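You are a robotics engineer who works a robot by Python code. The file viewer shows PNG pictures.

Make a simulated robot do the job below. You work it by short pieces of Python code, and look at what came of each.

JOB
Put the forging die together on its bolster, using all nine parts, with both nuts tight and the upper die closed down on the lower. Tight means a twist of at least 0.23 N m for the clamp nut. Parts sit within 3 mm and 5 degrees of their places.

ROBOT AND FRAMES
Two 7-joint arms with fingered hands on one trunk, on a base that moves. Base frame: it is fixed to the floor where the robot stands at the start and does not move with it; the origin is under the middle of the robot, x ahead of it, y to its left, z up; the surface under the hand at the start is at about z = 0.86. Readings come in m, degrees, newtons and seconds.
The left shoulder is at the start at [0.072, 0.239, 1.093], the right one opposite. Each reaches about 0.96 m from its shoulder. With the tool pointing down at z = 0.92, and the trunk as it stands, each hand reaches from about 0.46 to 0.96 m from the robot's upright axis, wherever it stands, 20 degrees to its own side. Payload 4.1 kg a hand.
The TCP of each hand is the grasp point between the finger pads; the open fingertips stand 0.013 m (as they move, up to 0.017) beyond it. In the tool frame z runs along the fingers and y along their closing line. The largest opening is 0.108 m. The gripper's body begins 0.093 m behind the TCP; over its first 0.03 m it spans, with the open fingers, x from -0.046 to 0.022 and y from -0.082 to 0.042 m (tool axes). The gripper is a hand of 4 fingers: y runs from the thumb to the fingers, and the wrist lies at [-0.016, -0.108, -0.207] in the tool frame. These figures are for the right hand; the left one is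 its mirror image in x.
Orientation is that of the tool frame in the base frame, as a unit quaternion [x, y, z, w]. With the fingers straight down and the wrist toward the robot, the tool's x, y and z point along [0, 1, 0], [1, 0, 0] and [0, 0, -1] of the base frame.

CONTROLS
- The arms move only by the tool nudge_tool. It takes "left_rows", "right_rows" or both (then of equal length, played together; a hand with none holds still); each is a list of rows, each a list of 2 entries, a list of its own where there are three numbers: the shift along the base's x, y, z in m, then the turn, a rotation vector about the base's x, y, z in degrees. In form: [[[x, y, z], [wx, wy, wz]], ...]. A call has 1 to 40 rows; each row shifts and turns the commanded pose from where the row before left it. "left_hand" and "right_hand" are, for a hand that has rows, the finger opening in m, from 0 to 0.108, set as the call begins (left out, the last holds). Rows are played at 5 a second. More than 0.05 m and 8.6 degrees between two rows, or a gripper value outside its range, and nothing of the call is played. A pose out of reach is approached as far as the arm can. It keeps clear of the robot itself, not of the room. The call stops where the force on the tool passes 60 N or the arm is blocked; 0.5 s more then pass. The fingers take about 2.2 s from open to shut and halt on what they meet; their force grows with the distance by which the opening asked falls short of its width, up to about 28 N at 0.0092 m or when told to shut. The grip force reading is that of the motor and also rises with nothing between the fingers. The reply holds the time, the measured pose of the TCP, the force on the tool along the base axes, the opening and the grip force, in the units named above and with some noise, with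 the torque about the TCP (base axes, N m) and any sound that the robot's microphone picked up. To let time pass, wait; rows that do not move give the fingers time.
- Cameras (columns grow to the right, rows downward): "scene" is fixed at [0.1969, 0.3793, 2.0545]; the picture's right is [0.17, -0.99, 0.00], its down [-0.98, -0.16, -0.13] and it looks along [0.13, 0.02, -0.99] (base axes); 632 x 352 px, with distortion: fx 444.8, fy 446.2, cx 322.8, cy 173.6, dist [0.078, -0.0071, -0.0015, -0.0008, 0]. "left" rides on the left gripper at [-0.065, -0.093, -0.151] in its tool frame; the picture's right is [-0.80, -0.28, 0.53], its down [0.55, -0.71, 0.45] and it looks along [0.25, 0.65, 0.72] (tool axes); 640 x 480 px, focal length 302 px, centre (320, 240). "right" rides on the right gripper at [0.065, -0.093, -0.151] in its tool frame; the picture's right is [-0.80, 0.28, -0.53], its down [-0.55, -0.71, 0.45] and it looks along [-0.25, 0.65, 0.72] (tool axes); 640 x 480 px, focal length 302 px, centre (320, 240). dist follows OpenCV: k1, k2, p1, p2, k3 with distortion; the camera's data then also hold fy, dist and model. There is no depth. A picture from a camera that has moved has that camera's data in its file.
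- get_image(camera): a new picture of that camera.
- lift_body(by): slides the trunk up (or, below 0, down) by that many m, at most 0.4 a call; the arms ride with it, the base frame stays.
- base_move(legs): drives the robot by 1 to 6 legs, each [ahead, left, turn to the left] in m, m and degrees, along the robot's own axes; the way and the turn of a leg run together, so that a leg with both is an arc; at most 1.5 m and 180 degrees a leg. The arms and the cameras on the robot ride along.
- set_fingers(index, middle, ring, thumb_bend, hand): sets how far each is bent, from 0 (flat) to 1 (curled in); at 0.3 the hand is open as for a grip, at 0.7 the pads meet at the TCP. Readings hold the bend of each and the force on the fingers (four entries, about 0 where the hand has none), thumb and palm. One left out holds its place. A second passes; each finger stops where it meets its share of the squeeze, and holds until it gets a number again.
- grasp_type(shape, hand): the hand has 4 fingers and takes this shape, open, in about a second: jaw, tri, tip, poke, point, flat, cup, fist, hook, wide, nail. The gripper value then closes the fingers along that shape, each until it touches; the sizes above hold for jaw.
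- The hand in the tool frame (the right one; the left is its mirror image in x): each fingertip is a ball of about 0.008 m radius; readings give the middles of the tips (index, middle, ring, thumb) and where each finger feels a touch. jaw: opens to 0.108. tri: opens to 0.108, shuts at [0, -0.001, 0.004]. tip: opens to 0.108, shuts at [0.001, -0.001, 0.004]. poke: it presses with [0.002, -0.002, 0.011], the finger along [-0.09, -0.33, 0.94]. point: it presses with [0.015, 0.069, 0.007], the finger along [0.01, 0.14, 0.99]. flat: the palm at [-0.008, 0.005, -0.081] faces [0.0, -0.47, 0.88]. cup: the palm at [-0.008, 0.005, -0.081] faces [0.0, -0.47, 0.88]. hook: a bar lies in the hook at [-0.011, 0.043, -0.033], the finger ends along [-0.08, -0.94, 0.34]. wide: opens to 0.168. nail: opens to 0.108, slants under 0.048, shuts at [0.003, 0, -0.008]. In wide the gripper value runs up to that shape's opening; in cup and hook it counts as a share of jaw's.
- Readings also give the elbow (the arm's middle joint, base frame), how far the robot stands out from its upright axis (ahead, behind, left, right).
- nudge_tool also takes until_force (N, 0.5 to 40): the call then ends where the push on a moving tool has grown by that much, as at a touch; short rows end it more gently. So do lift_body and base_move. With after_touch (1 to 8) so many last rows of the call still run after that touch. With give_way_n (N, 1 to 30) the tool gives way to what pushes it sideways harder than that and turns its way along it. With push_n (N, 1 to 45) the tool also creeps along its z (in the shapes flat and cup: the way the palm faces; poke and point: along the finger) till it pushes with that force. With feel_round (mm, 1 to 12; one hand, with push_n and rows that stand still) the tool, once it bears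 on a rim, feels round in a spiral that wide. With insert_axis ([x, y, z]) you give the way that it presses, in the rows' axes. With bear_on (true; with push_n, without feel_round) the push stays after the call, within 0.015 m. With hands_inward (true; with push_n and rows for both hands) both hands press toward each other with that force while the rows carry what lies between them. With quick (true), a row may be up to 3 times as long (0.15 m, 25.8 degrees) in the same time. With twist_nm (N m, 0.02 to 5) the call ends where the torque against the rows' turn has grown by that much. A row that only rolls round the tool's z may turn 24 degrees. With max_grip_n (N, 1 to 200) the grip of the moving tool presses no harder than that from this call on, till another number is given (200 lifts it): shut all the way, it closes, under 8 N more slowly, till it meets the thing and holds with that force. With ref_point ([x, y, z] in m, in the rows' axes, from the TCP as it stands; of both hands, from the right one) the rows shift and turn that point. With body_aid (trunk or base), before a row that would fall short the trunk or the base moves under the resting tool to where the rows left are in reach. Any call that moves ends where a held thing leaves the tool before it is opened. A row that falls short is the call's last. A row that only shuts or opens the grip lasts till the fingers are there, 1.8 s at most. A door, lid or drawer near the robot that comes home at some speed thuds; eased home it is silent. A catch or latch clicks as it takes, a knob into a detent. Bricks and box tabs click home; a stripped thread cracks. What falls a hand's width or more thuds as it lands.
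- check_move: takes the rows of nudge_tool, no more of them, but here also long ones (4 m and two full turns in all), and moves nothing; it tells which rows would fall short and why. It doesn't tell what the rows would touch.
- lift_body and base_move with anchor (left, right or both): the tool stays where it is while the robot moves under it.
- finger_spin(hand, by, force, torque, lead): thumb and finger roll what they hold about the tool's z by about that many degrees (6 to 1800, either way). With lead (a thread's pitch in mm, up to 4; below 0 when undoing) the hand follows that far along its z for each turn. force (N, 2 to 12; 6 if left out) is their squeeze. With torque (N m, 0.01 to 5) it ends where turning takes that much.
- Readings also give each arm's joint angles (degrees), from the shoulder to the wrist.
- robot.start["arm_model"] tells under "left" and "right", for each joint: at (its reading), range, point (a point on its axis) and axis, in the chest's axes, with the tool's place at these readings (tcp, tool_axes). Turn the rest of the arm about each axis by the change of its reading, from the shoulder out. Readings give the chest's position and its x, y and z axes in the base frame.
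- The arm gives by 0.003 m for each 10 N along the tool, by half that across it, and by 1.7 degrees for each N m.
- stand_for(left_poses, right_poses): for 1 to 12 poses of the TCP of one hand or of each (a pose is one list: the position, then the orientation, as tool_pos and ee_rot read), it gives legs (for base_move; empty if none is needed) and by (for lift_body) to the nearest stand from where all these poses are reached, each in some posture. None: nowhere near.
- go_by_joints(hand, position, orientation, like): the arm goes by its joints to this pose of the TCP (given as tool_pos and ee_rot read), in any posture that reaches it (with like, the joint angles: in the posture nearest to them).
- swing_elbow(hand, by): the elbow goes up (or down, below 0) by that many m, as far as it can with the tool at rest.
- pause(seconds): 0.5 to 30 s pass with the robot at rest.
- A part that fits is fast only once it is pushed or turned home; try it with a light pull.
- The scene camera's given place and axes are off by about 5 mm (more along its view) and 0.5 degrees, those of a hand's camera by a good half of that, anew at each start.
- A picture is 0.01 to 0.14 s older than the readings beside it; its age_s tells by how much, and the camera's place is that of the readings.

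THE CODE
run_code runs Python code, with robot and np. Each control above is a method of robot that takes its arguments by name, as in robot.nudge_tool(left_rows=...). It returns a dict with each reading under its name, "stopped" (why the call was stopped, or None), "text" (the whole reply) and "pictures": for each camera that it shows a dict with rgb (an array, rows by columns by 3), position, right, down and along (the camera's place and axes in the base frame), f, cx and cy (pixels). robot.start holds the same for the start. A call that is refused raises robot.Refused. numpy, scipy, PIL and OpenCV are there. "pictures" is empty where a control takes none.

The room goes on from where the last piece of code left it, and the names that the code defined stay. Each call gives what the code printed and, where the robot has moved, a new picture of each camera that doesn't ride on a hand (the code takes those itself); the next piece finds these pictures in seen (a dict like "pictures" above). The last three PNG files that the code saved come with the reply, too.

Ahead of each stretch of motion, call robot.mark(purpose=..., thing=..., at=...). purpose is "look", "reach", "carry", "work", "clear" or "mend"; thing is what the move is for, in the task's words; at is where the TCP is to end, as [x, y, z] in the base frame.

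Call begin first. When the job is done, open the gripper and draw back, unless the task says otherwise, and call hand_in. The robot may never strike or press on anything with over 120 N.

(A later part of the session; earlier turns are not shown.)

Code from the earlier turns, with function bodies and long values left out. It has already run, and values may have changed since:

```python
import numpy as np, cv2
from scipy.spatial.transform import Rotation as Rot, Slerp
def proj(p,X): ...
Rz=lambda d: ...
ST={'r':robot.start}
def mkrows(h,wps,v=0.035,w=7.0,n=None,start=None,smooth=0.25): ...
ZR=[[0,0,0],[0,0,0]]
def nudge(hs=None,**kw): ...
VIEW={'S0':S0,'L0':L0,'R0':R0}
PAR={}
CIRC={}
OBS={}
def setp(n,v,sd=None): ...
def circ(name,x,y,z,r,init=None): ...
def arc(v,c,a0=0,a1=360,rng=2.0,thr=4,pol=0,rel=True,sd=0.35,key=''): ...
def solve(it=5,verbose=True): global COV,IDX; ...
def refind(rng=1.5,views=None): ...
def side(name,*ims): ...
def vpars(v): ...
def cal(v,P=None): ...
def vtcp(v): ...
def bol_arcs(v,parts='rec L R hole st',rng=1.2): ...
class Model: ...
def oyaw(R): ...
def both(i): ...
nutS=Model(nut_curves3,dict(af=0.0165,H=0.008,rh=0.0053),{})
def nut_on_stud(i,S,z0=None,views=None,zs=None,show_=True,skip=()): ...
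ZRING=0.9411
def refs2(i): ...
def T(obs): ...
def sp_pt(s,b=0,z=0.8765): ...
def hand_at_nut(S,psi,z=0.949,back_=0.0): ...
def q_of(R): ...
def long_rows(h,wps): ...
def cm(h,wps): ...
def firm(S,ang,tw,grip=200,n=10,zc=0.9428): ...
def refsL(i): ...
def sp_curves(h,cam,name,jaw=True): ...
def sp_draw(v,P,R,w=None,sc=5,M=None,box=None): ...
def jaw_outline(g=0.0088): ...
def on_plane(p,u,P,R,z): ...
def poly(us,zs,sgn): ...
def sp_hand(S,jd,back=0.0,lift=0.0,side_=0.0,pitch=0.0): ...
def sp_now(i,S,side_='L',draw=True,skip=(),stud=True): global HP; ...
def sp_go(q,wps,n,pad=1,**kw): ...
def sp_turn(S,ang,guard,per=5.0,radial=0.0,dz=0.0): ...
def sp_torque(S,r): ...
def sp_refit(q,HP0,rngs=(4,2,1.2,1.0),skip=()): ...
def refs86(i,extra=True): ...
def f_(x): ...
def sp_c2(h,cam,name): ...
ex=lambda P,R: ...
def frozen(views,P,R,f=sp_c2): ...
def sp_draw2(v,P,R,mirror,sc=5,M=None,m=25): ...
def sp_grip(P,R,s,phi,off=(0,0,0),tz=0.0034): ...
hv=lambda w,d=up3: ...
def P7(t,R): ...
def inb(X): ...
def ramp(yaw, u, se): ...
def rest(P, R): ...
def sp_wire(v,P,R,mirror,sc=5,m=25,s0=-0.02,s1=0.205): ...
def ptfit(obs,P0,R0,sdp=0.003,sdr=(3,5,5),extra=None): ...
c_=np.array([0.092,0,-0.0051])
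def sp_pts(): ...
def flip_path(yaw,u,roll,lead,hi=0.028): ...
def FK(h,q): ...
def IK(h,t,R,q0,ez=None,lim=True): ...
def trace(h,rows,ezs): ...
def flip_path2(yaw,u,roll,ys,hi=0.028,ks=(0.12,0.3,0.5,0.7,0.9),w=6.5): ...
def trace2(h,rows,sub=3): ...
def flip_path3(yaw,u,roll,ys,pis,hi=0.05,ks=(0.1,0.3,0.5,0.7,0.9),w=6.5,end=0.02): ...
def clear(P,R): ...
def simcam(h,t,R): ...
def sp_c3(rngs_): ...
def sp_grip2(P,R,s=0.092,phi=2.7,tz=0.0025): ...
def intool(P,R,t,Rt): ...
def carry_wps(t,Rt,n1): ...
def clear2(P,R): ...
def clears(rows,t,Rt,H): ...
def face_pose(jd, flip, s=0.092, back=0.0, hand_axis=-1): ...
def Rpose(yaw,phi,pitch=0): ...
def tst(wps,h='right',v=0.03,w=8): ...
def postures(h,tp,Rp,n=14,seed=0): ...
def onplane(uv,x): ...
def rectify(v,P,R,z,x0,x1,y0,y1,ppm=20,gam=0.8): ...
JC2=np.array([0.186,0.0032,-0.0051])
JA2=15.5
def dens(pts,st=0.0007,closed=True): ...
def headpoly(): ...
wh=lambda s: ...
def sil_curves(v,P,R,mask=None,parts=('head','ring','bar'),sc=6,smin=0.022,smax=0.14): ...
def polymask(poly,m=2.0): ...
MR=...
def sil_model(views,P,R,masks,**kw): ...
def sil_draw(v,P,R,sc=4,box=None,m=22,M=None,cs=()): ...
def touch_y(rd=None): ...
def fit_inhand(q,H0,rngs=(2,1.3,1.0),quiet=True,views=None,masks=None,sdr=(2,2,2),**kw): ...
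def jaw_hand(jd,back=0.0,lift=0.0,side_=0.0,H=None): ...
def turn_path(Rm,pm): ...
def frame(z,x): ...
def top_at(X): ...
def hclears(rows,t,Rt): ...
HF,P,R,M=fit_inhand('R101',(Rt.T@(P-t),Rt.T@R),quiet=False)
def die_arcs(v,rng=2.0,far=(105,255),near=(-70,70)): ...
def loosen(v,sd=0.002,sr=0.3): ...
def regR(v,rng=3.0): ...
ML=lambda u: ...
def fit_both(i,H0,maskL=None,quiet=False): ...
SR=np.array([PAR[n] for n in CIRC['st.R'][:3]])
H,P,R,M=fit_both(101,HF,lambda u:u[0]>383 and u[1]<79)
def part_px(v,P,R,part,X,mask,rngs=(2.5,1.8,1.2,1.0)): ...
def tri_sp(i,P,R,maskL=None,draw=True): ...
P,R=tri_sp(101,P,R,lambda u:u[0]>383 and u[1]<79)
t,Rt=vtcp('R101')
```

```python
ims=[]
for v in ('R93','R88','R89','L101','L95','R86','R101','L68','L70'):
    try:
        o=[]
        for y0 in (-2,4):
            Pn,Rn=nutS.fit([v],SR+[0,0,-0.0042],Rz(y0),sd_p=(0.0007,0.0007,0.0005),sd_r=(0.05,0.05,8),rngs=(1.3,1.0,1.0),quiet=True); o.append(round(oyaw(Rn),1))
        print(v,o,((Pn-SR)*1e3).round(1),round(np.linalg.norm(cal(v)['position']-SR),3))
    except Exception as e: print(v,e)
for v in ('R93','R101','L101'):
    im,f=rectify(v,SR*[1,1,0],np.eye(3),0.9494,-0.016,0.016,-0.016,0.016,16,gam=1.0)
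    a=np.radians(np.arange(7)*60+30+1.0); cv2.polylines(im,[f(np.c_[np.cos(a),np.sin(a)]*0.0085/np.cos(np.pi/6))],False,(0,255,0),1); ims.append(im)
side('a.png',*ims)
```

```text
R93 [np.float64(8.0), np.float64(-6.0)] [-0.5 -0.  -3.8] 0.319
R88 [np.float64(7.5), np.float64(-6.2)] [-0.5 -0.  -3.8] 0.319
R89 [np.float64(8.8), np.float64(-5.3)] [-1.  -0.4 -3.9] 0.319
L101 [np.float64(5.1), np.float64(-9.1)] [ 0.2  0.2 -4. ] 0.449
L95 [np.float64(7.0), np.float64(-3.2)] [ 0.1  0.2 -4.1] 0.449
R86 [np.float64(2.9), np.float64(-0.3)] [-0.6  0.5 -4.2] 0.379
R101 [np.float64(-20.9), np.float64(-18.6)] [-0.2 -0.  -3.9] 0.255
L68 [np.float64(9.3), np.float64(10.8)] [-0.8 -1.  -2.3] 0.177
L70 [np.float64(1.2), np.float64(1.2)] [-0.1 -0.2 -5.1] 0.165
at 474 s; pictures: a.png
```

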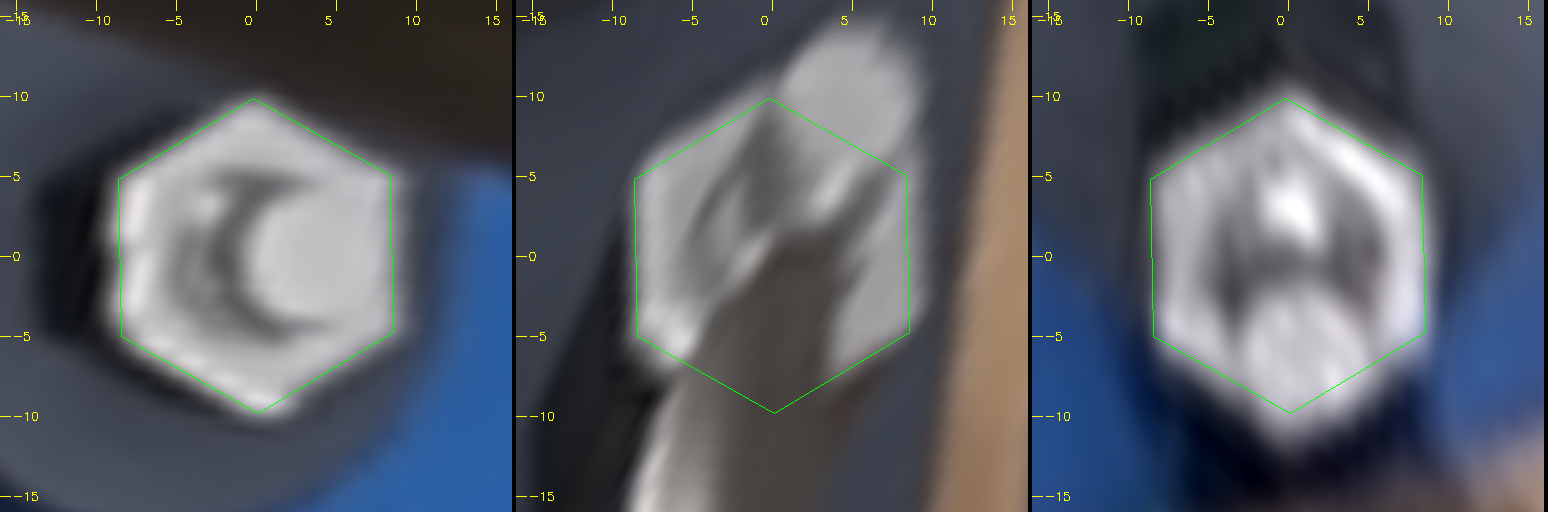

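```python
JD2=91.5; JZ=ZRING+0.0050; HF=(Rt.T@(P-t),Rt.T@R)
g=jaw_hand(JD2,0.0195,0.0003); mid=jaw_hand(JD2,0.024,0.003)
rows=mkrows('right',[(mid[0],Slerp([0,1],Rot.from_matrix([Rt,g[1]]))(0.8).as_matrix()),g],n=5,start=(t,Rt))+[ZR]
print(g[0]-t,hclears(rows,t,Rt)); c=robot.check_move(right_rows=rows); print(c['text'])
robot.mark(purpose='work',thing='nut',at=jaw_hand(JD2,0.003)[0].tolist())
r=nudge(right_rows=rows,until_force=5)
def meas(i,maskL=None):
    global HF,P,R,t,Rt
    l,q=both(i); die_arcs(f'L{i}'); arc(f'L{i}','st.L',0,360,1.5,pol=-1); arc(f'L{i}','st.R',110,250,1.5,pol=-1); bol_arcs(f'L{i}','L',1.5)
    prev=max(int(k[1:]) for k in VIEW if k[0]=='R' and k[1:].isdigit() and int(k[1:])<i)
    loosen(f'R{i}')
    for k in range(3): PAR[f'R{i}.t{k}']=PAR[f'R{prev}.t{k}']; PAR[f'R{i}.r{k}']=PAR[f'R{prev}.r{k}']
    rng=3.0; v=f'R{i}'
    for k in range(2):
        die_arcs(v,rng); arc(v,'up.hR',0,360,rng); arc(v,'up.hL',0,360,rng); arc(v,'st.R',110,250,rng,pol=-1); arc(v,'st.L',110,250,rng,pol=-1); solve(1,verbose=False); rng=1.8
    refind(1.2,[v]); solve(1,verbose=8)
    t,Rt=vtcp(v); print(t,VIEW[v]['rd'])
    H,P,R,M=fit_inhand(v,HF,rngs=(3,2,1.3)); P,R=tri_sp(i,P,R,maskL); HF=(Rt.T@(P-t),Rt.T@R)
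    side('b.png',sil_draw(v,P,R,7,box=(370,330,480,420),cs=['st.R']),sil_draw(f'L{i}',P,R,12,box=(365,70,420,125),cs=['st.R']))
meas(102,lambda u:u[0]>383 and u[1]<86)
```

```text
[-0.0015  0.007  -0.0004] [32, 34, 35, 35, 34, 34]
every row is in reach
right fingertips at the last pose, as now bent (base frame): [[0.294, 0.104, 0.939], [0.288, 0.123, 0.939], [0.213, 0.119, 0.955], [0.291, 0.112, 0.955]]
t 475.7 stopped: None
right pos [0.2882, 0.1122, 0.9482] yaw -117.31 tilt [54.85 16.04] F [-0.1, 0.2, -1.1] M [-0.06, -0.02, 0.0] open 0.0046 grip 25.8
   ff [13.0, 10.2, 0.0, 0.0, 21.8, 0.1] tips [[0.0089, 0.0098, 0.0035], [-0.013, 0.0083, 0.0029], [-0.0272, -0.0042, -0.0707], [0.0024, -0.0062, 0.0019]] 
   q [87.4, 15.5, -130.6, 119.0, -162.5, 85.2, 145.2] elbow [0.2654, 0.0067, 1.3435]
  | right_touch: [[0.0102, 0.0055, 0.0036], [-0.013, 0.0032, 0.0021], -, [0.0002, -0.001, 0.0029]]
  | right joints allow a turn about the tool's z of: [0.0, -90.0]
L102 tcp [0.3119 0.5208 1.0583] vs reading (mm) [-0.1  0.1  0.3] deg [0.08 0.01 0.  ] sd 0.0
R102 tcp [0.2872 0.1143 0.9496] vs reading (mm) [-1.   2.1  1.4] deg [-0.13  0.02 -0.03] sd 0.0
L102/bo.pLi:0.19(22) L102/bo.pL:0.13(13) R102/d3.far:0.14(70) R102/d3.near:0.19(67) R102/up.hR:0.39(36) R102/up.hL:0.40(35) R102/st.R:0.11(10) R102/st.L:0.22(1)
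[0.2885 0.1126 0.9475] [0.2882 0.1122 0.9482]
in tool: s92 [5.4 1.3 3.6] jaw [-88.1  -8.3   5.3] axis [-0.995 -0.1   -0.016] normal [-0.101  0.992  0.074]
[0.2692 0.1997 0.9489] [[0.1, -0.0], [-0.0, -0.0]]
[0.3209 0.0206 0.9436] [[-0.0, 0.0], [0.0, 0.0]]
length ratio 1.003 jaw dir 91.6 along,side,height [-18.5  -0.5   7.8] pitch 1.6 roll 0.3
at 476 s; pictures: scene, a.png, b.png
```

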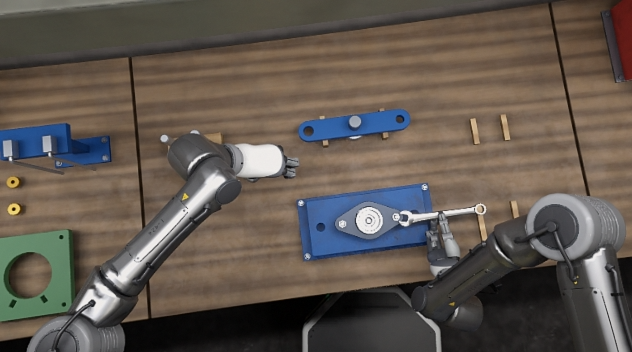

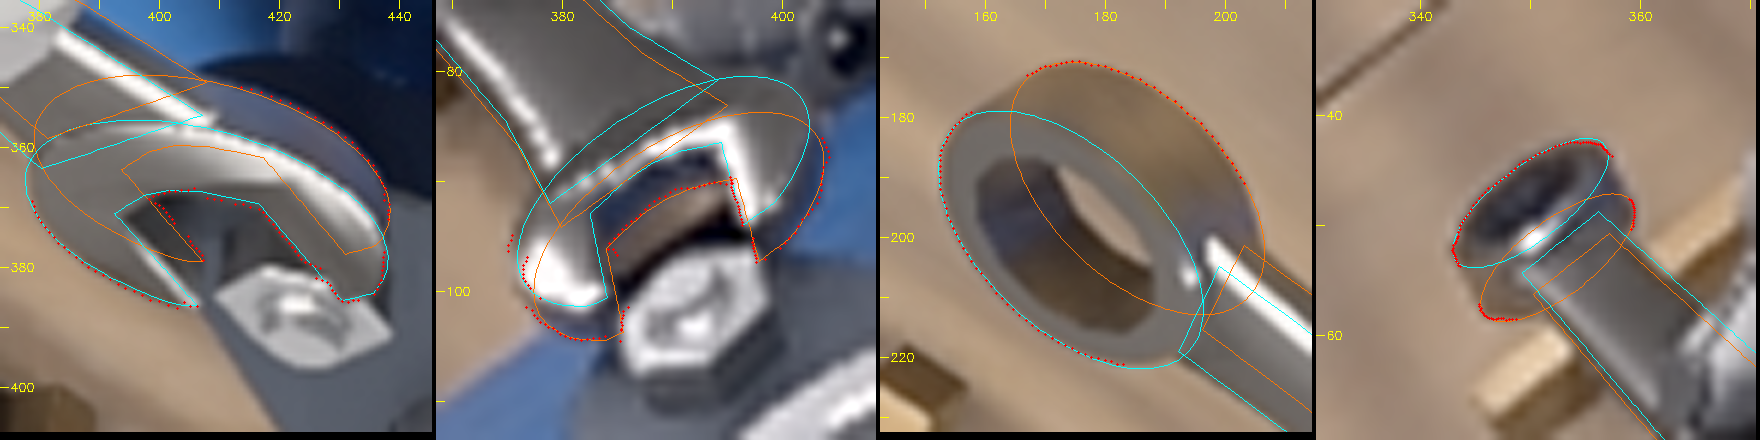

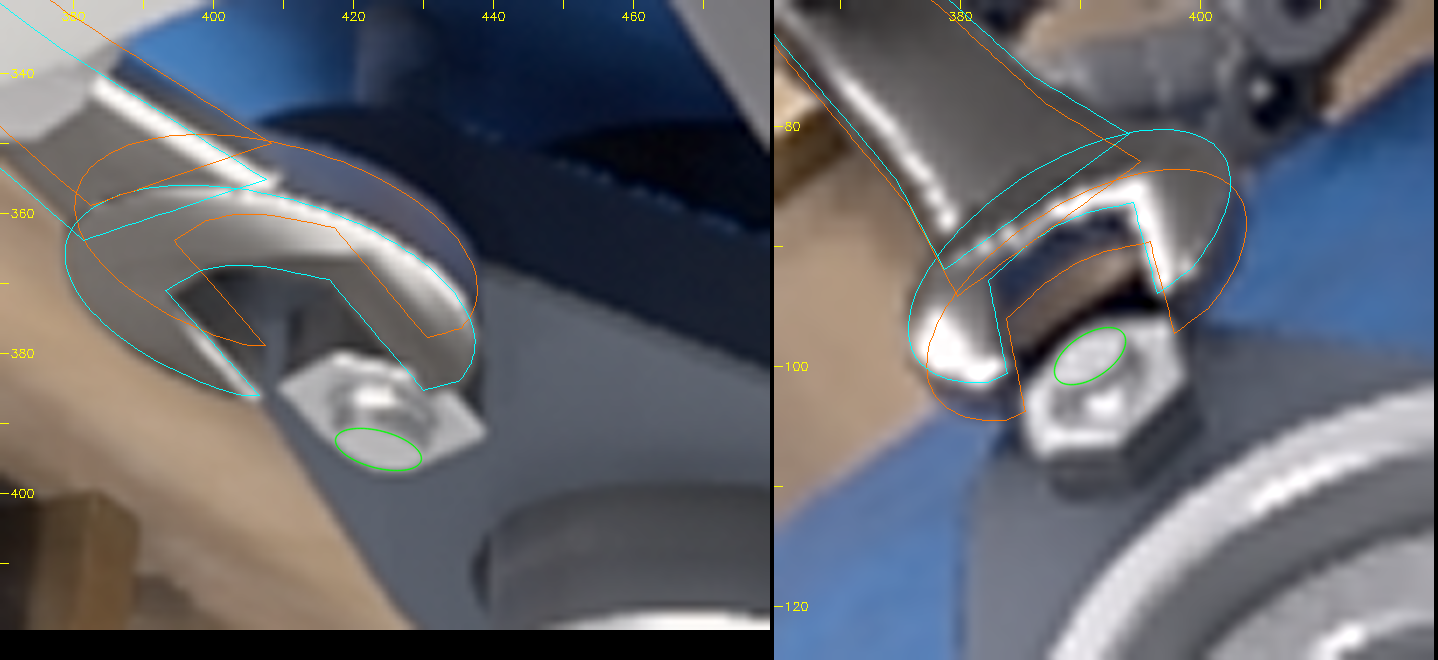

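```python
JZ=ZRING+0.0042
a=jaw_hand(JD2,0.0185); g=jaw_hand(JD2,0.002)
rows=mkrows('right',[a],n=2,start=(t,Rt))+mkrows('right',[g],n=5,start=a)+[ZR]
print(a[0]-t,hclears(rows,t,Rt))
r=nudge(right_rows=rows,until_force=6)
meas(103,lambda u:u[0]>383 and u[1]<93)
```

```text
[-0.0007 -0.     -0.001 ] [33, 33, 33, 33, 33, 33, 9, 9]
t 477.4 stopped: stopped in row 6 (right hand): the force on the tool changed by as much as was asked; the commanded pose now lies on the row's line, as far along as the tool got
right pos [0.288, 0.1201, 0.9478] yaw -106.73 tilt [54.87 16.  ] F [-0.1, -0.4, -0.5] M [0.04, 0.02, -0.02] open 0.0042 grip 26.0
   ff [11.1, 7.4, 0.0, 0.1, 17.2, 0.1] tips [[0.009, 0.0101, 0.0032], [-0.0108, 0.0047, 0.0024], [-0.0272, -0.0042, -0.0707], [0.0017, -0.0027, -0.0002]] 
   q [87.3, 14.3, -129.8, 117.7, -160.5, 85.8, 143.1] elbow [0.2664, 0.014, 1.342]
  | right_touch: [[0.0085, 0.0066, 0.0032], [-0.0112, 0.0034, 0.0018], -, [0.0029, -0.0001, 0.0005]]
  | right joints allow a turn about the tool's z of: [10.0, -90.0]
  | stopped in row 6 (right hand): the force on the tool changed by as much as was asked; the commanded pose now lies on the row's line, as far along as the tool got
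L103 tcp [0.3121 0.521  1.0581] vs reading (mm) [-0.1  0.1  0.4] deg [0.07 0.04 0.01] sd 0.0
R103 tcp [0.2875 0.1225 0.9474] vs reading (mm) [-0.5  2.4 -0.4] deg [-0.1   0.07 -0.1 ] sd 0.0
L103/bo.pLi:0.13(22) L103/bo.pL:0.11(13) R103/d3.far:0.14(70) R103/d3.near:0.22(69) R103/up.hR:0.40(36) R103/up.hL:0.34(35) R103/st.R:0.10(10)
[0.288  0.1202 0.9466] [0.288  0.1201 0.9478]
in tool: s92 [7.2 2.2 4.8] jaw [-85.9 -10.8   3.3] axis [-0.99  -0.136 -0.049] normal [-0.138  0.989  0.06 ]
[0.2687 0.2062 0.9471] [[-1.1, 0.4], [0.6, 0.0]]
[0.3227 0.0275 0.94  ] [[3.7, -1.5], [-1.1, -0.7]]
length ratio 1.004 jaw dir 92.3 along,side,height [-12.   -0.1   6. ] pitch 2.2 roll -0.5
at 477 s; pictures: scene, a.png, b.png
```

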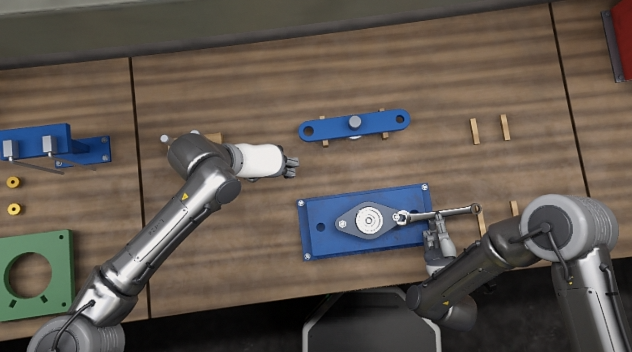

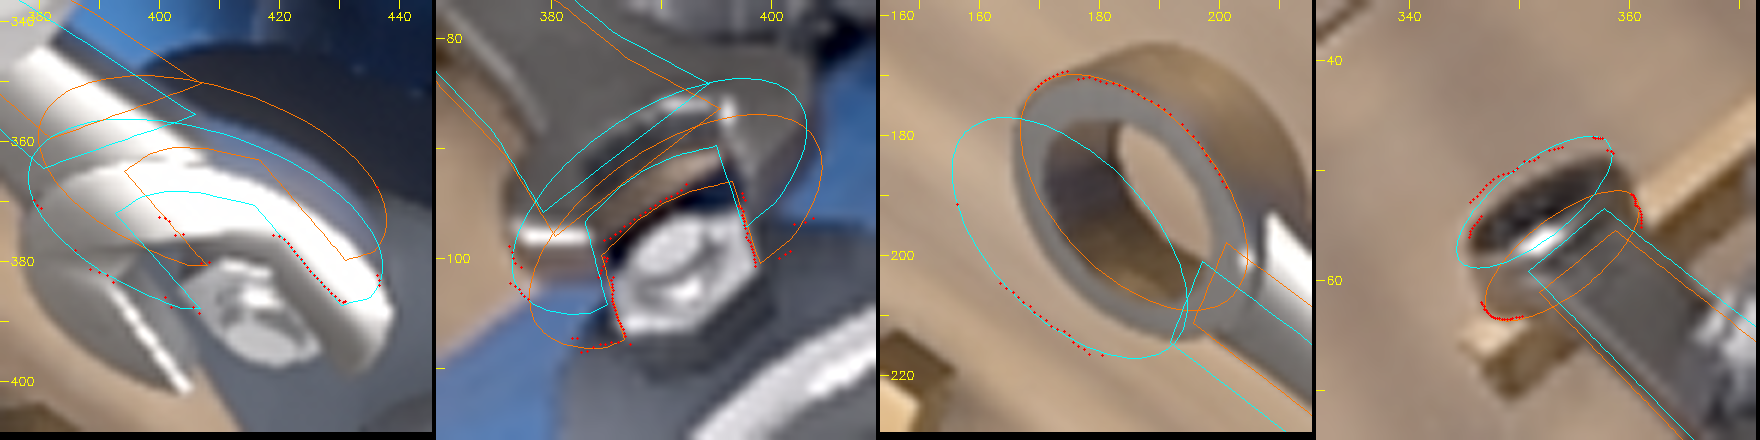

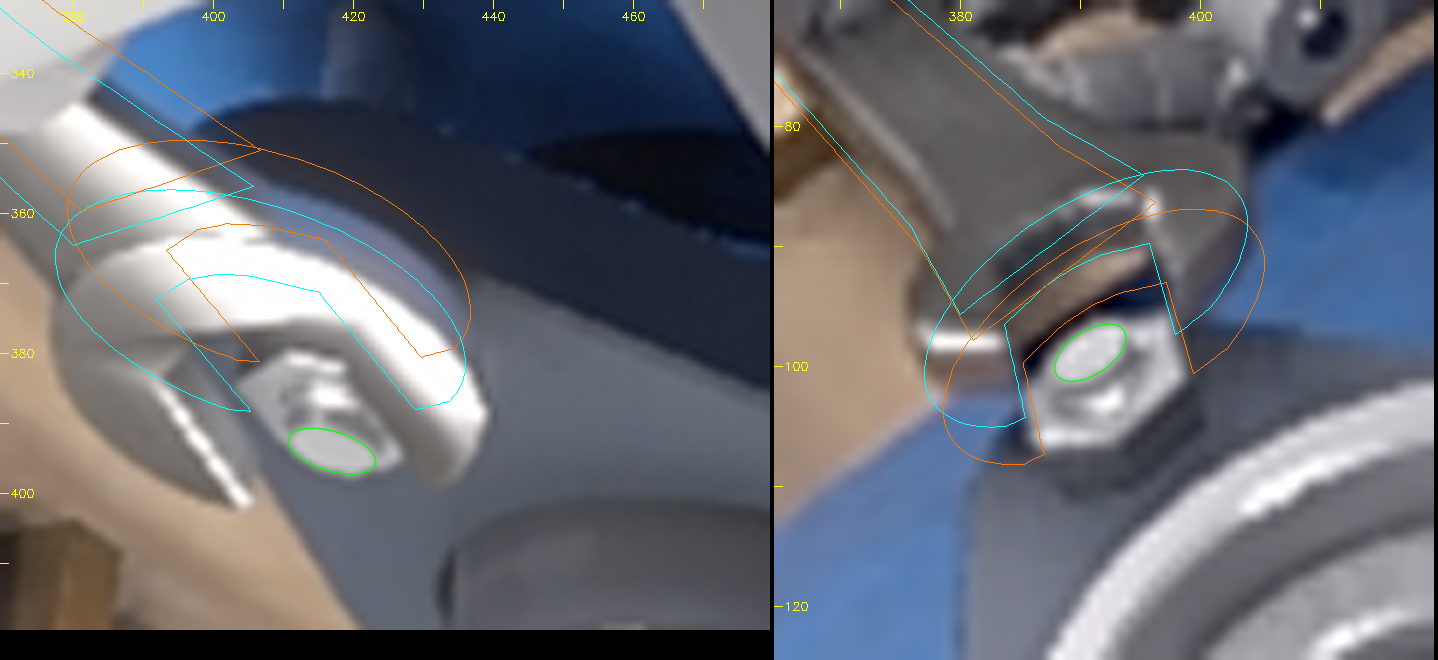

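```python
obs=[('R103',np.array([0,0,-0.010]),(187,192)),('R103',np.r_[headpoly()[0],-0.0078],(430.5,399)),('R103',np.r_[headpoly()[6],-0.0078],(404.5,402.5))]
P,R=ptfit(obs,t+Rt@HF[0],Rt@HF[1],sdp=0.003,sdr=(3,8,5),extra=lambda P,R:np.array([((Rt.T@(P+R@[0.098,0,-0.0051]-t))[1]-0.0025)/0.0005]))
H,P,R,M=fit_inhand('R103',(Rt.T@(P-t),Rt.T@R),quiet=False)
P,R=tri_sp(103,P,R,lambda u:u[0]>383 and u[1]<86); HF=(Rt.T@(P-t),Rt.T@R); print(((HF[0]+HF[1]@c_)*1e3).round(1),HF[1])
side('b.png',sil_draw('R103',P,R,4,box=(150,150,480,420),cs=['st.R'])); side('c.png',sil_draw('L103',P,R,12,box=(335,35,425,125),cs=['st.R']))
```

```text
[ 0.1  0.  -0.7  1.   0.8 -1.1  0.2 -0.5 -0.1 -1.5  0.7 -0.4 -0.1]
P [0.3284 0.0289 0.9254] tilt [ 3.78 10.32] yaw 111.27 sd mm [0.39 0.02 0.31] deg [0.15 0.21 0.2 ] [('head0_56', 22, 0.41), ('head0_142', 27, 0.36), ('head1_0', 32, 0.4), ('head1_78', 27, 0.34), ('head1_167', 14, 0.41), ('ring0_69', 32, 0.42), ('ring1_17', 39, 0.39), ('bar0_7', 39, 0.46), ('bar1_171', 40, 0.46)]
in tool: s92 [8.7 3.5 4.8] jaw [-82.1 -20.1  -1. ] axis [-0.965 -0.244 -0.095] normal [-0.258  0.949  0.182]
[0.2665 0.2032 0.9565] [[-1.2, 0.4], [0.6, 0.1]]
[0.3269 0.0288 0.9306] [[1.5, -0.6], [-0.5, -0.3]]
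length ratio 1.002 jaw dir 94.6 along,side,height [-14.9   2.8  15.4] pitch 8.0 roll 7.2
[7.  4.  5.9] [[-0.968  -0.0267 -0.2496]
 [-0.2398 -0.1965  0.9507]
 [-0.0745  0.9801  0.1838]]
at 477 s; pictures: a.png, b.png, c.png
```

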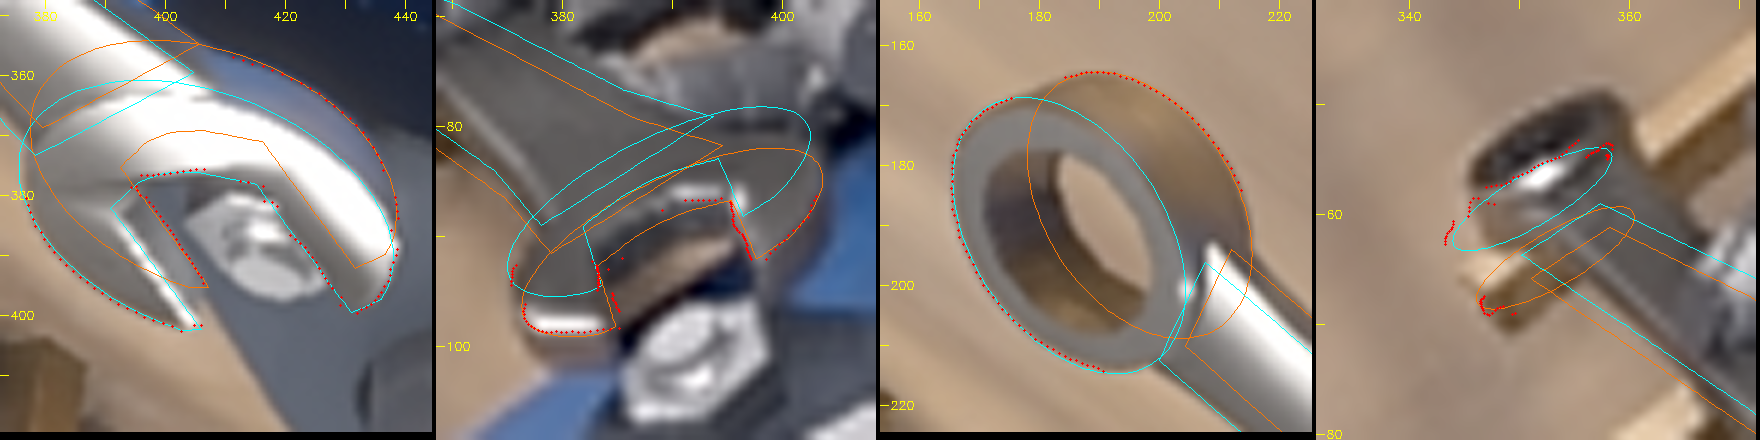

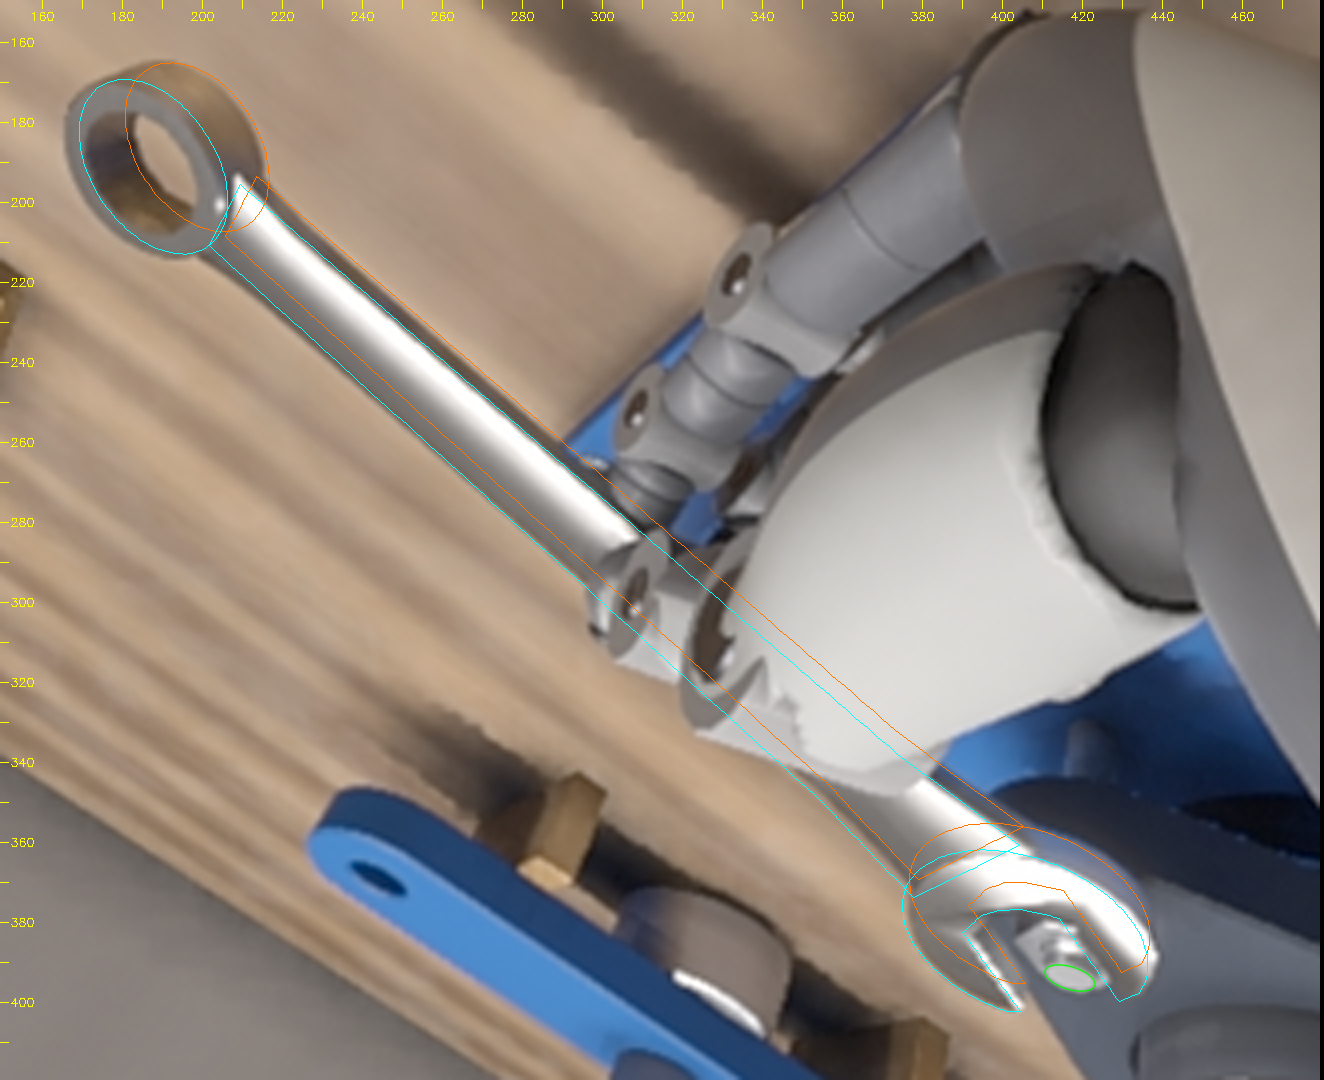

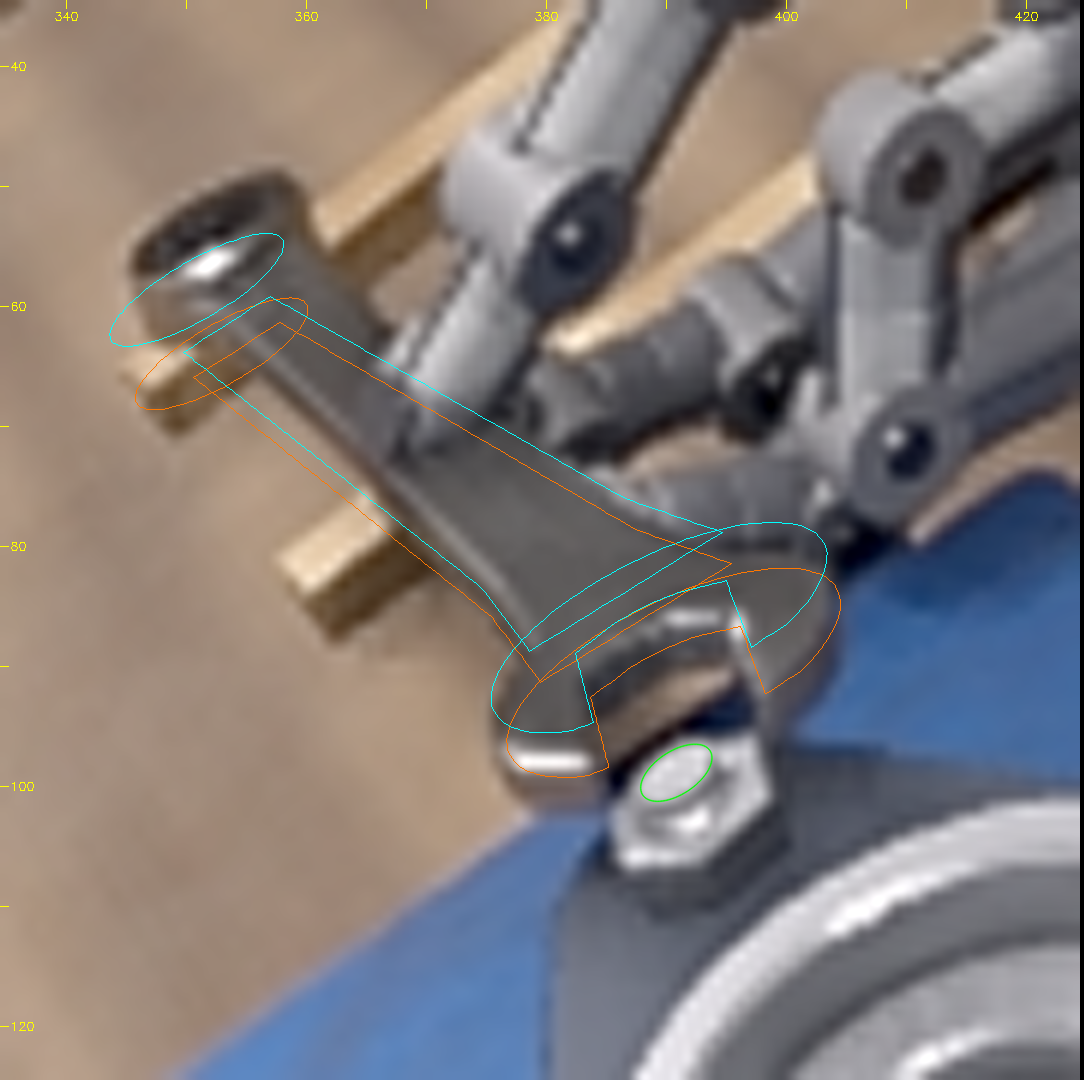

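```python
pl=cal('L103'); uJ=proj(pl,P+R@JC2)+[0,3.3]
obs+=[('L103',np.array([0,0,-0.010]),(352.3,53.3)),('L103',JC2,tuple(uJ))]
P,R=ptfit(obs[:5],P,R,sdp=0.006,sdr=(3,8,8))
def tri_sp2(i,P,R,maskL=None):
    global part_px
    old=part_px; part_px=lambda v,P,R,part,X,mask:old(v,P,R,part,X,mask,rngs=(1.5,1.2,1.0,1.0) if v[0]=='L' else (2.5,1.8,1.2,1.0))
    try: return tri_sp(i,P,R,maskL)
    finally: part_px=old
P,R=tri_sp2(103,P,R,lambda u:u[0]>383 and u[1]<86); HF=(Rt.T@(P-t),Rt.T@R); print(((HF[0]+HF[1]@c_)*1e3).round(1),HF[1])
side('b.png',sil_draw('R103',P,R,3,box=(150,150,480,420),cs=['st.R']),sil_draw('L103',P,R,9,box=(335,35,425,125),cs=['st.R']))
for k,x in enumerate(np.array(ST['r']['right_fingertips'])): print(((HF[1].T@(x-HF[0])+[0,0,0.0051])*1e3).round(1))
```

```text
[-0.1  0.2 -0.6  0.3  0.5 -0.5  0.6  0.2 -0.1 -0.3 -0.5  0.3  0.3 -0.6 -0.3  0.3]
[0.2676 0.2067 0.9543] [[-0.1, 0.0], [0.1, 0.0]]
[0.3206 0.0284 0.9364] [[0.2, -0.1], [-0.1, -0.0]]
length ratio 1.004 jaw dir 92.1 along,side,height [-11.5   0.9  13.2] pitch 5.5 roll 8.6
[4.6 2.1 3.7] [[-0.9792  0.0164 -0.2024]
 [-0.2011 -0.2155  0.9556]
 [-0.028   0.9764  0.2143]]
[86.1 -2.2  6.7]
[106.6  -2.1   5.4]
[126.5 -71.8 -15.5]
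[96.  -2.8 -4.8]
at 477 s; pictures: a.png, b.png
```

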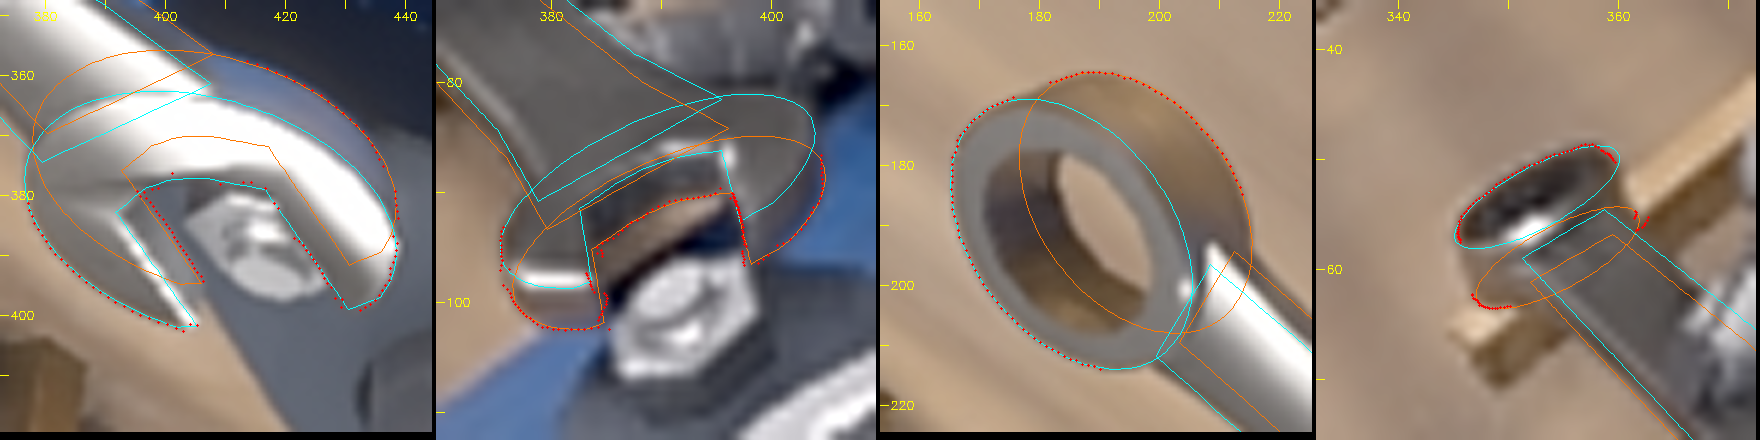

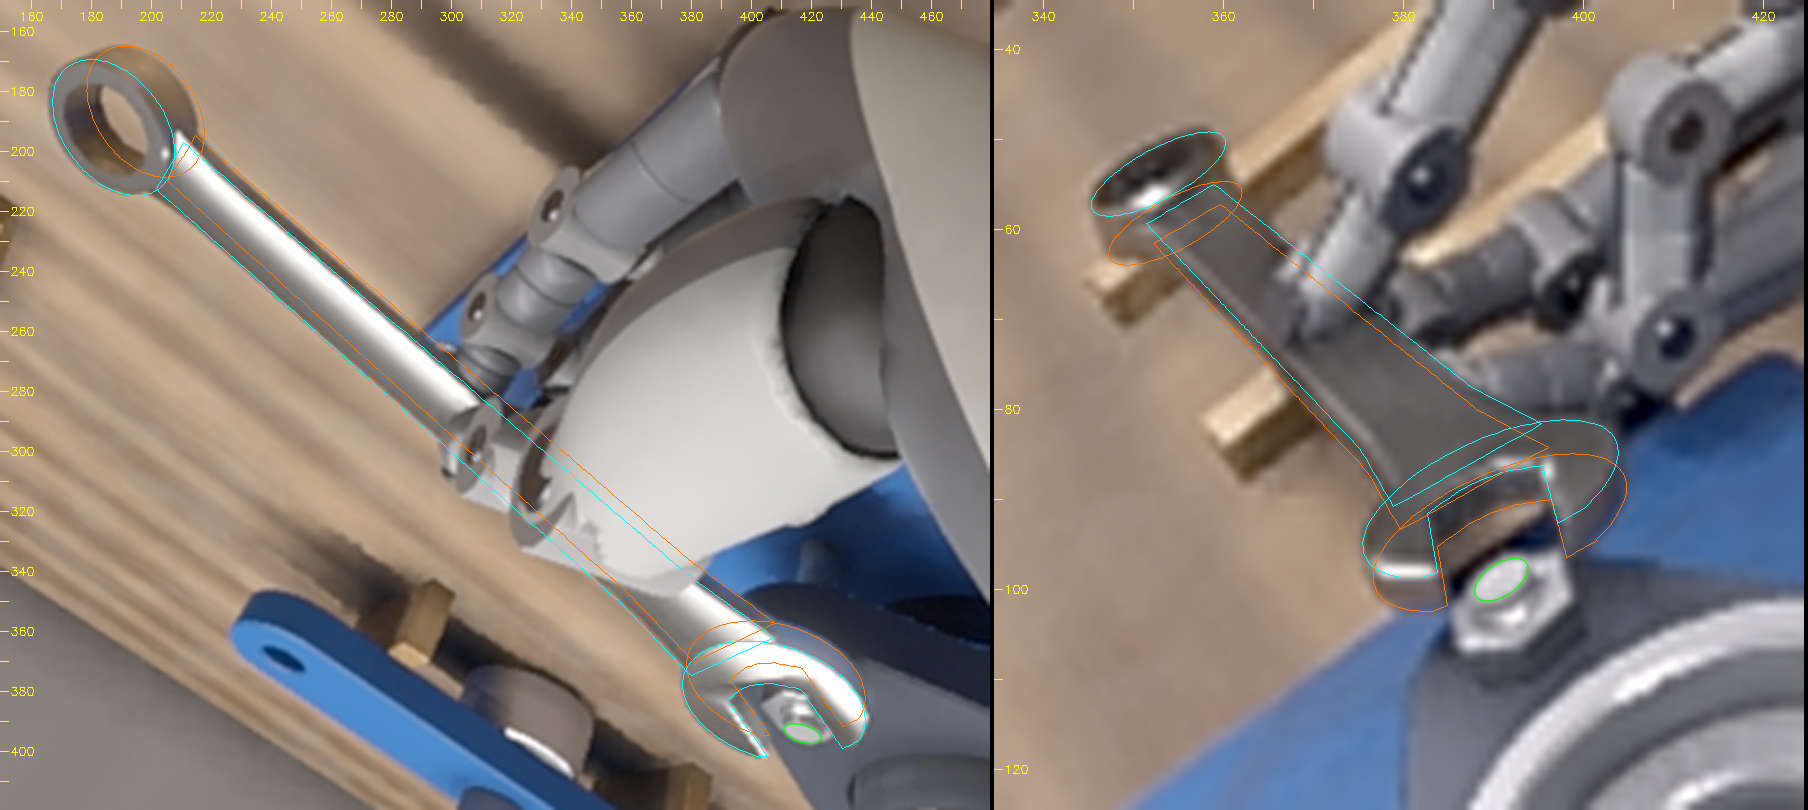

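```python
def jaw_hand(jd,back=0.0,h=0.0035,side_=0.0,pitch=-3.5,roll=0.0,H=None):
    H=H or HF; Rs=Rz(jd)@Rot.from_euler('y',-pitch,degrees=True).as_matrix()@Rot.from_euler('x',-roll,degrees=True).as_matrix()@Rz(JA2)@np.diag([1,-1,-1.])
    Jw=np.array([SR[0],SR[1],ZRING+h])+Rz(jd)@[-back,side_,0]; Ps=Jw-Rs@JC2; Rt=Rs@H[1].T; return Ps-Rt@H[0],Rt
def jaw_state(P,R):
    jv=R@Rz(JA2)[:,0]; sv=-(R@Rz(JA2)[:,1]); sv=R@Rz(JA2)[:,1]; jd=np.degrees(np.arctan2(jv[1],jv[0])); e=Rz(jd).T@(P+R@JC2-[SR[0],SR[1],ZRING])
    print('JAW dir %.1f'%jd,'along,side,height',(e*1e3).round(1),'pitch %.1f roll(wall side up) %.1f'%tuple(np.degrees([jv[2],sv[2]]))); return jd,e
jaw_state(P,R)
g=jaw_hand(JD2,0.0205,0.0030); jaw_state(g[0]+g[1]@HF[0],g[1]@HF[1])
a=(t+Rz(JD2)@[-0.009,0,0],Rt)
rows=mkrows('right',[a,g],v=0.006,w=3,n=7,start=(t,Rt))+[ZR]*2
print(g[0]-t,hclears(rows,t,Rt)); p_,R_=g; rw=list(rows)
for X,Rn in (jaw_hand(JD2,0.003),jaw_hand(JD2-20,0.003),jaw_hand(JD2-40,0.003)): rw.append([(X-p_).tolist(),np.degrees(Rot.from_matrix(Rn@R_.T).as_rotvec()).tolist()]); p_,R_=X,Rn
c=robot.check_move(right_rows=rw); print(c['text'],hclears(rw,t,Rt))
```

```text
JAW dir 92.1 along,side,height [-11.5   1.   13.2] pitch 7.6 roll(wall side up) 6.7
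JAW dir 91.5 along,side,height [-20.5   0.    3. ] pitch -3.5 roll(wall side up) -0.0
[ 0.0005 -0.0091  0.0046] [32, 33, 36, 40, 44, 47, 49, 49, 49]
every row is in reach
right fingertips at the last pose, as now bent (base frame): [[0.222, 0.125, 0.946], [0.229, 0.144, 0.945], [0.174, 0.191, 0.966], [0.225, 0.134, 0.956]] [32, 33, 36, 40, 44, 47, 49, 49, 49, 49, 27, 27]
at 477 s; pictures: scene
```

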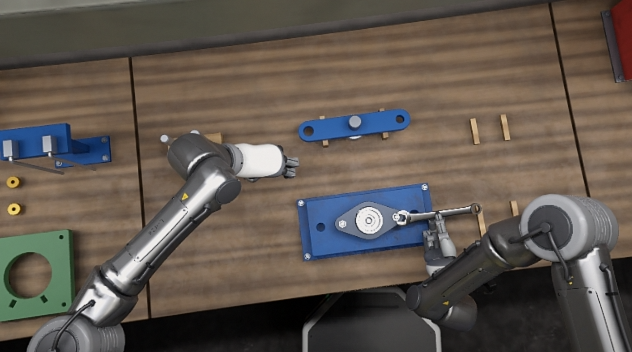

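```python
r=nudge(right_rows=rows,until_force=6)
def meas(i,maskL=None,H0=None):
    global HF,P,R,t,Rt
    l,q=both(i); die_arcs(f'L{i}'); arc(f'L{i}','st.L',0,360,1.5,pol=-1); arc(f'L{i}','st.R',110,250,1.5,pol=-1); bol_arcs(f'L{i}','L',1.5)
    prev=max(int(k[1:]) for k in VIEW if k[0]=='R' and k[1:].isdigit() and int(k[1:])<i)
    loosen(f'R{i}')
    for k in range(3): PAR[f'R{i}.t{k}']=PAR[f'R{prev}.t{k}']; PAR[f'R{i}.r{k}']=PAR[f'R{prev}.r{k}']
    rng=3.0; v=f'R{i}'
    for k in range(2):
        die_arcs(v,rng); arc(v,'up.hR',0,360,rng); arc(v,'up.hL',0,360,rng); arc(v,'st.R',110,250,rng,pol=-1); arc(v,'st.L',110,250,rng,pol=-1); solve(1,verbose=False); rng=1.8
    refind(1.2,[v]); solve(1,verbose=8)
    t,Rt=vtcp(v); print(t,VIEW[v]['rd']); refit(i,maskL,H0)
def refit(i,maskL=None,H0=None,rngs=(4,2.5,1.5)):
    global HF,P,R
    v=f'R{i}'; H,P,R,M=fit_inhand(v,H0 or HF,rngs=rngs); jaw_state(P,R)
    # shift to the left view's jaw and ring before the local fits
    P,R=tri_sp(i,P,R,maskL); HF=(Rt.T@(P-t),Rt.T@R); jaw_state(P,R)
    print('tips on handle',[((HF[1].T@(x-HF[0])+[0,0,0.0051])*1e3).round(1).tolist() for x in np.array(ST['r']['right_fingertips'])[[0,1,3]]])
    side('b.png',sil_draw(v,P,R,7,box=(365,335,475,425),cs=['st.R']),sil_draw(f'L{i}',P,R,12,box=(365,70,420,125),cs=['st.R']))
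meas(104,lambda u:u[0]>383 and u[1]<86)
```

```text
t 479.7 stopped: None
right pos [0.288, 0.1098, 0.9528] yaw -116.43 tilt [54.01 13.75] F [0.2, 0.0, -0.1] M [0.13, 0.04, 0.0] open 0.0024 grip 26.0
   ff [12.7, 7.4, 0.0, 0.1, 19.9, 0.1] tips [[0.0097, 0.0083, 0.0031], [-0.0092, 0.0052, 0.0017], [-0.0272, -0.0042, -0.0707], [0.0019, -0.0022, 0.0011]] 
   q [91.5, 14.5, -128.9, 115.5, -146.7, 77.3, 133.3] elbow [0.2688, 0.0231, 1.3785]
  | right_touch: [[0.0103, 0.0067, 0.0028], [-0.006, 0.0022, 0.0061], -, [0.0012, -0.001, 0.0027]]
  | right joints allow a turn about the tool's z of: [20.0, -90.0]
L104 tcp [0.3118 0.521  1.0583] vs reading (mm) [-0.1  0.1  0.4] deg [0.08 0.01 0.01] sd 0.0
R104 tcp [0.2856 0.1121 0.9539] vs reading (mm) [-2.4  2.3  1.1] deg [-0.09  0.09  0.02] sd 0.0
L104/bo.pLi:0.18(22) L104/bo.pL:0.09(13) R104/d3.near:0.20(62) R104/up.hR:0.30(36) R104/st.R:0.27(8)
[0.287  0.1093 0.9522] [0.288  0.1098 0.9528]
in tool: s92 [7.3 1.9 4. ] jaw [-84.4 -19.1   1.8] axis [-0.975 -0.215 -0.056] normal [-0.222  0.947  0.234]
JAW dir 92.5 along,side,height [-24.8   2.6   7.6] pitch -1.5 roll(wall side up) 0.5
[0.2679 0.1935 0.9488] [[-1.7, 0.6], [0.9, -0.0]]
[0.3191 0.016  0.9564] [[-0.8, 0.3], [0.2, 0.1]]
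length ratio 0.994 jaw dir 91.6 along,side,height [-24.7   0.9   7.7] pitch -2.4 roll 0.1
JAW dir 91.5 along,side,height [-24.7   0.9   7.7] pitch -2.3 roll(wall side up) 0.7
tips on handle [[88.6, -2.1, 6.7], [107.7, -2.9, 7.4], [98.4, -1.6, -2.1]]
at 480 s; pictures: scene, a.png, b.png
```

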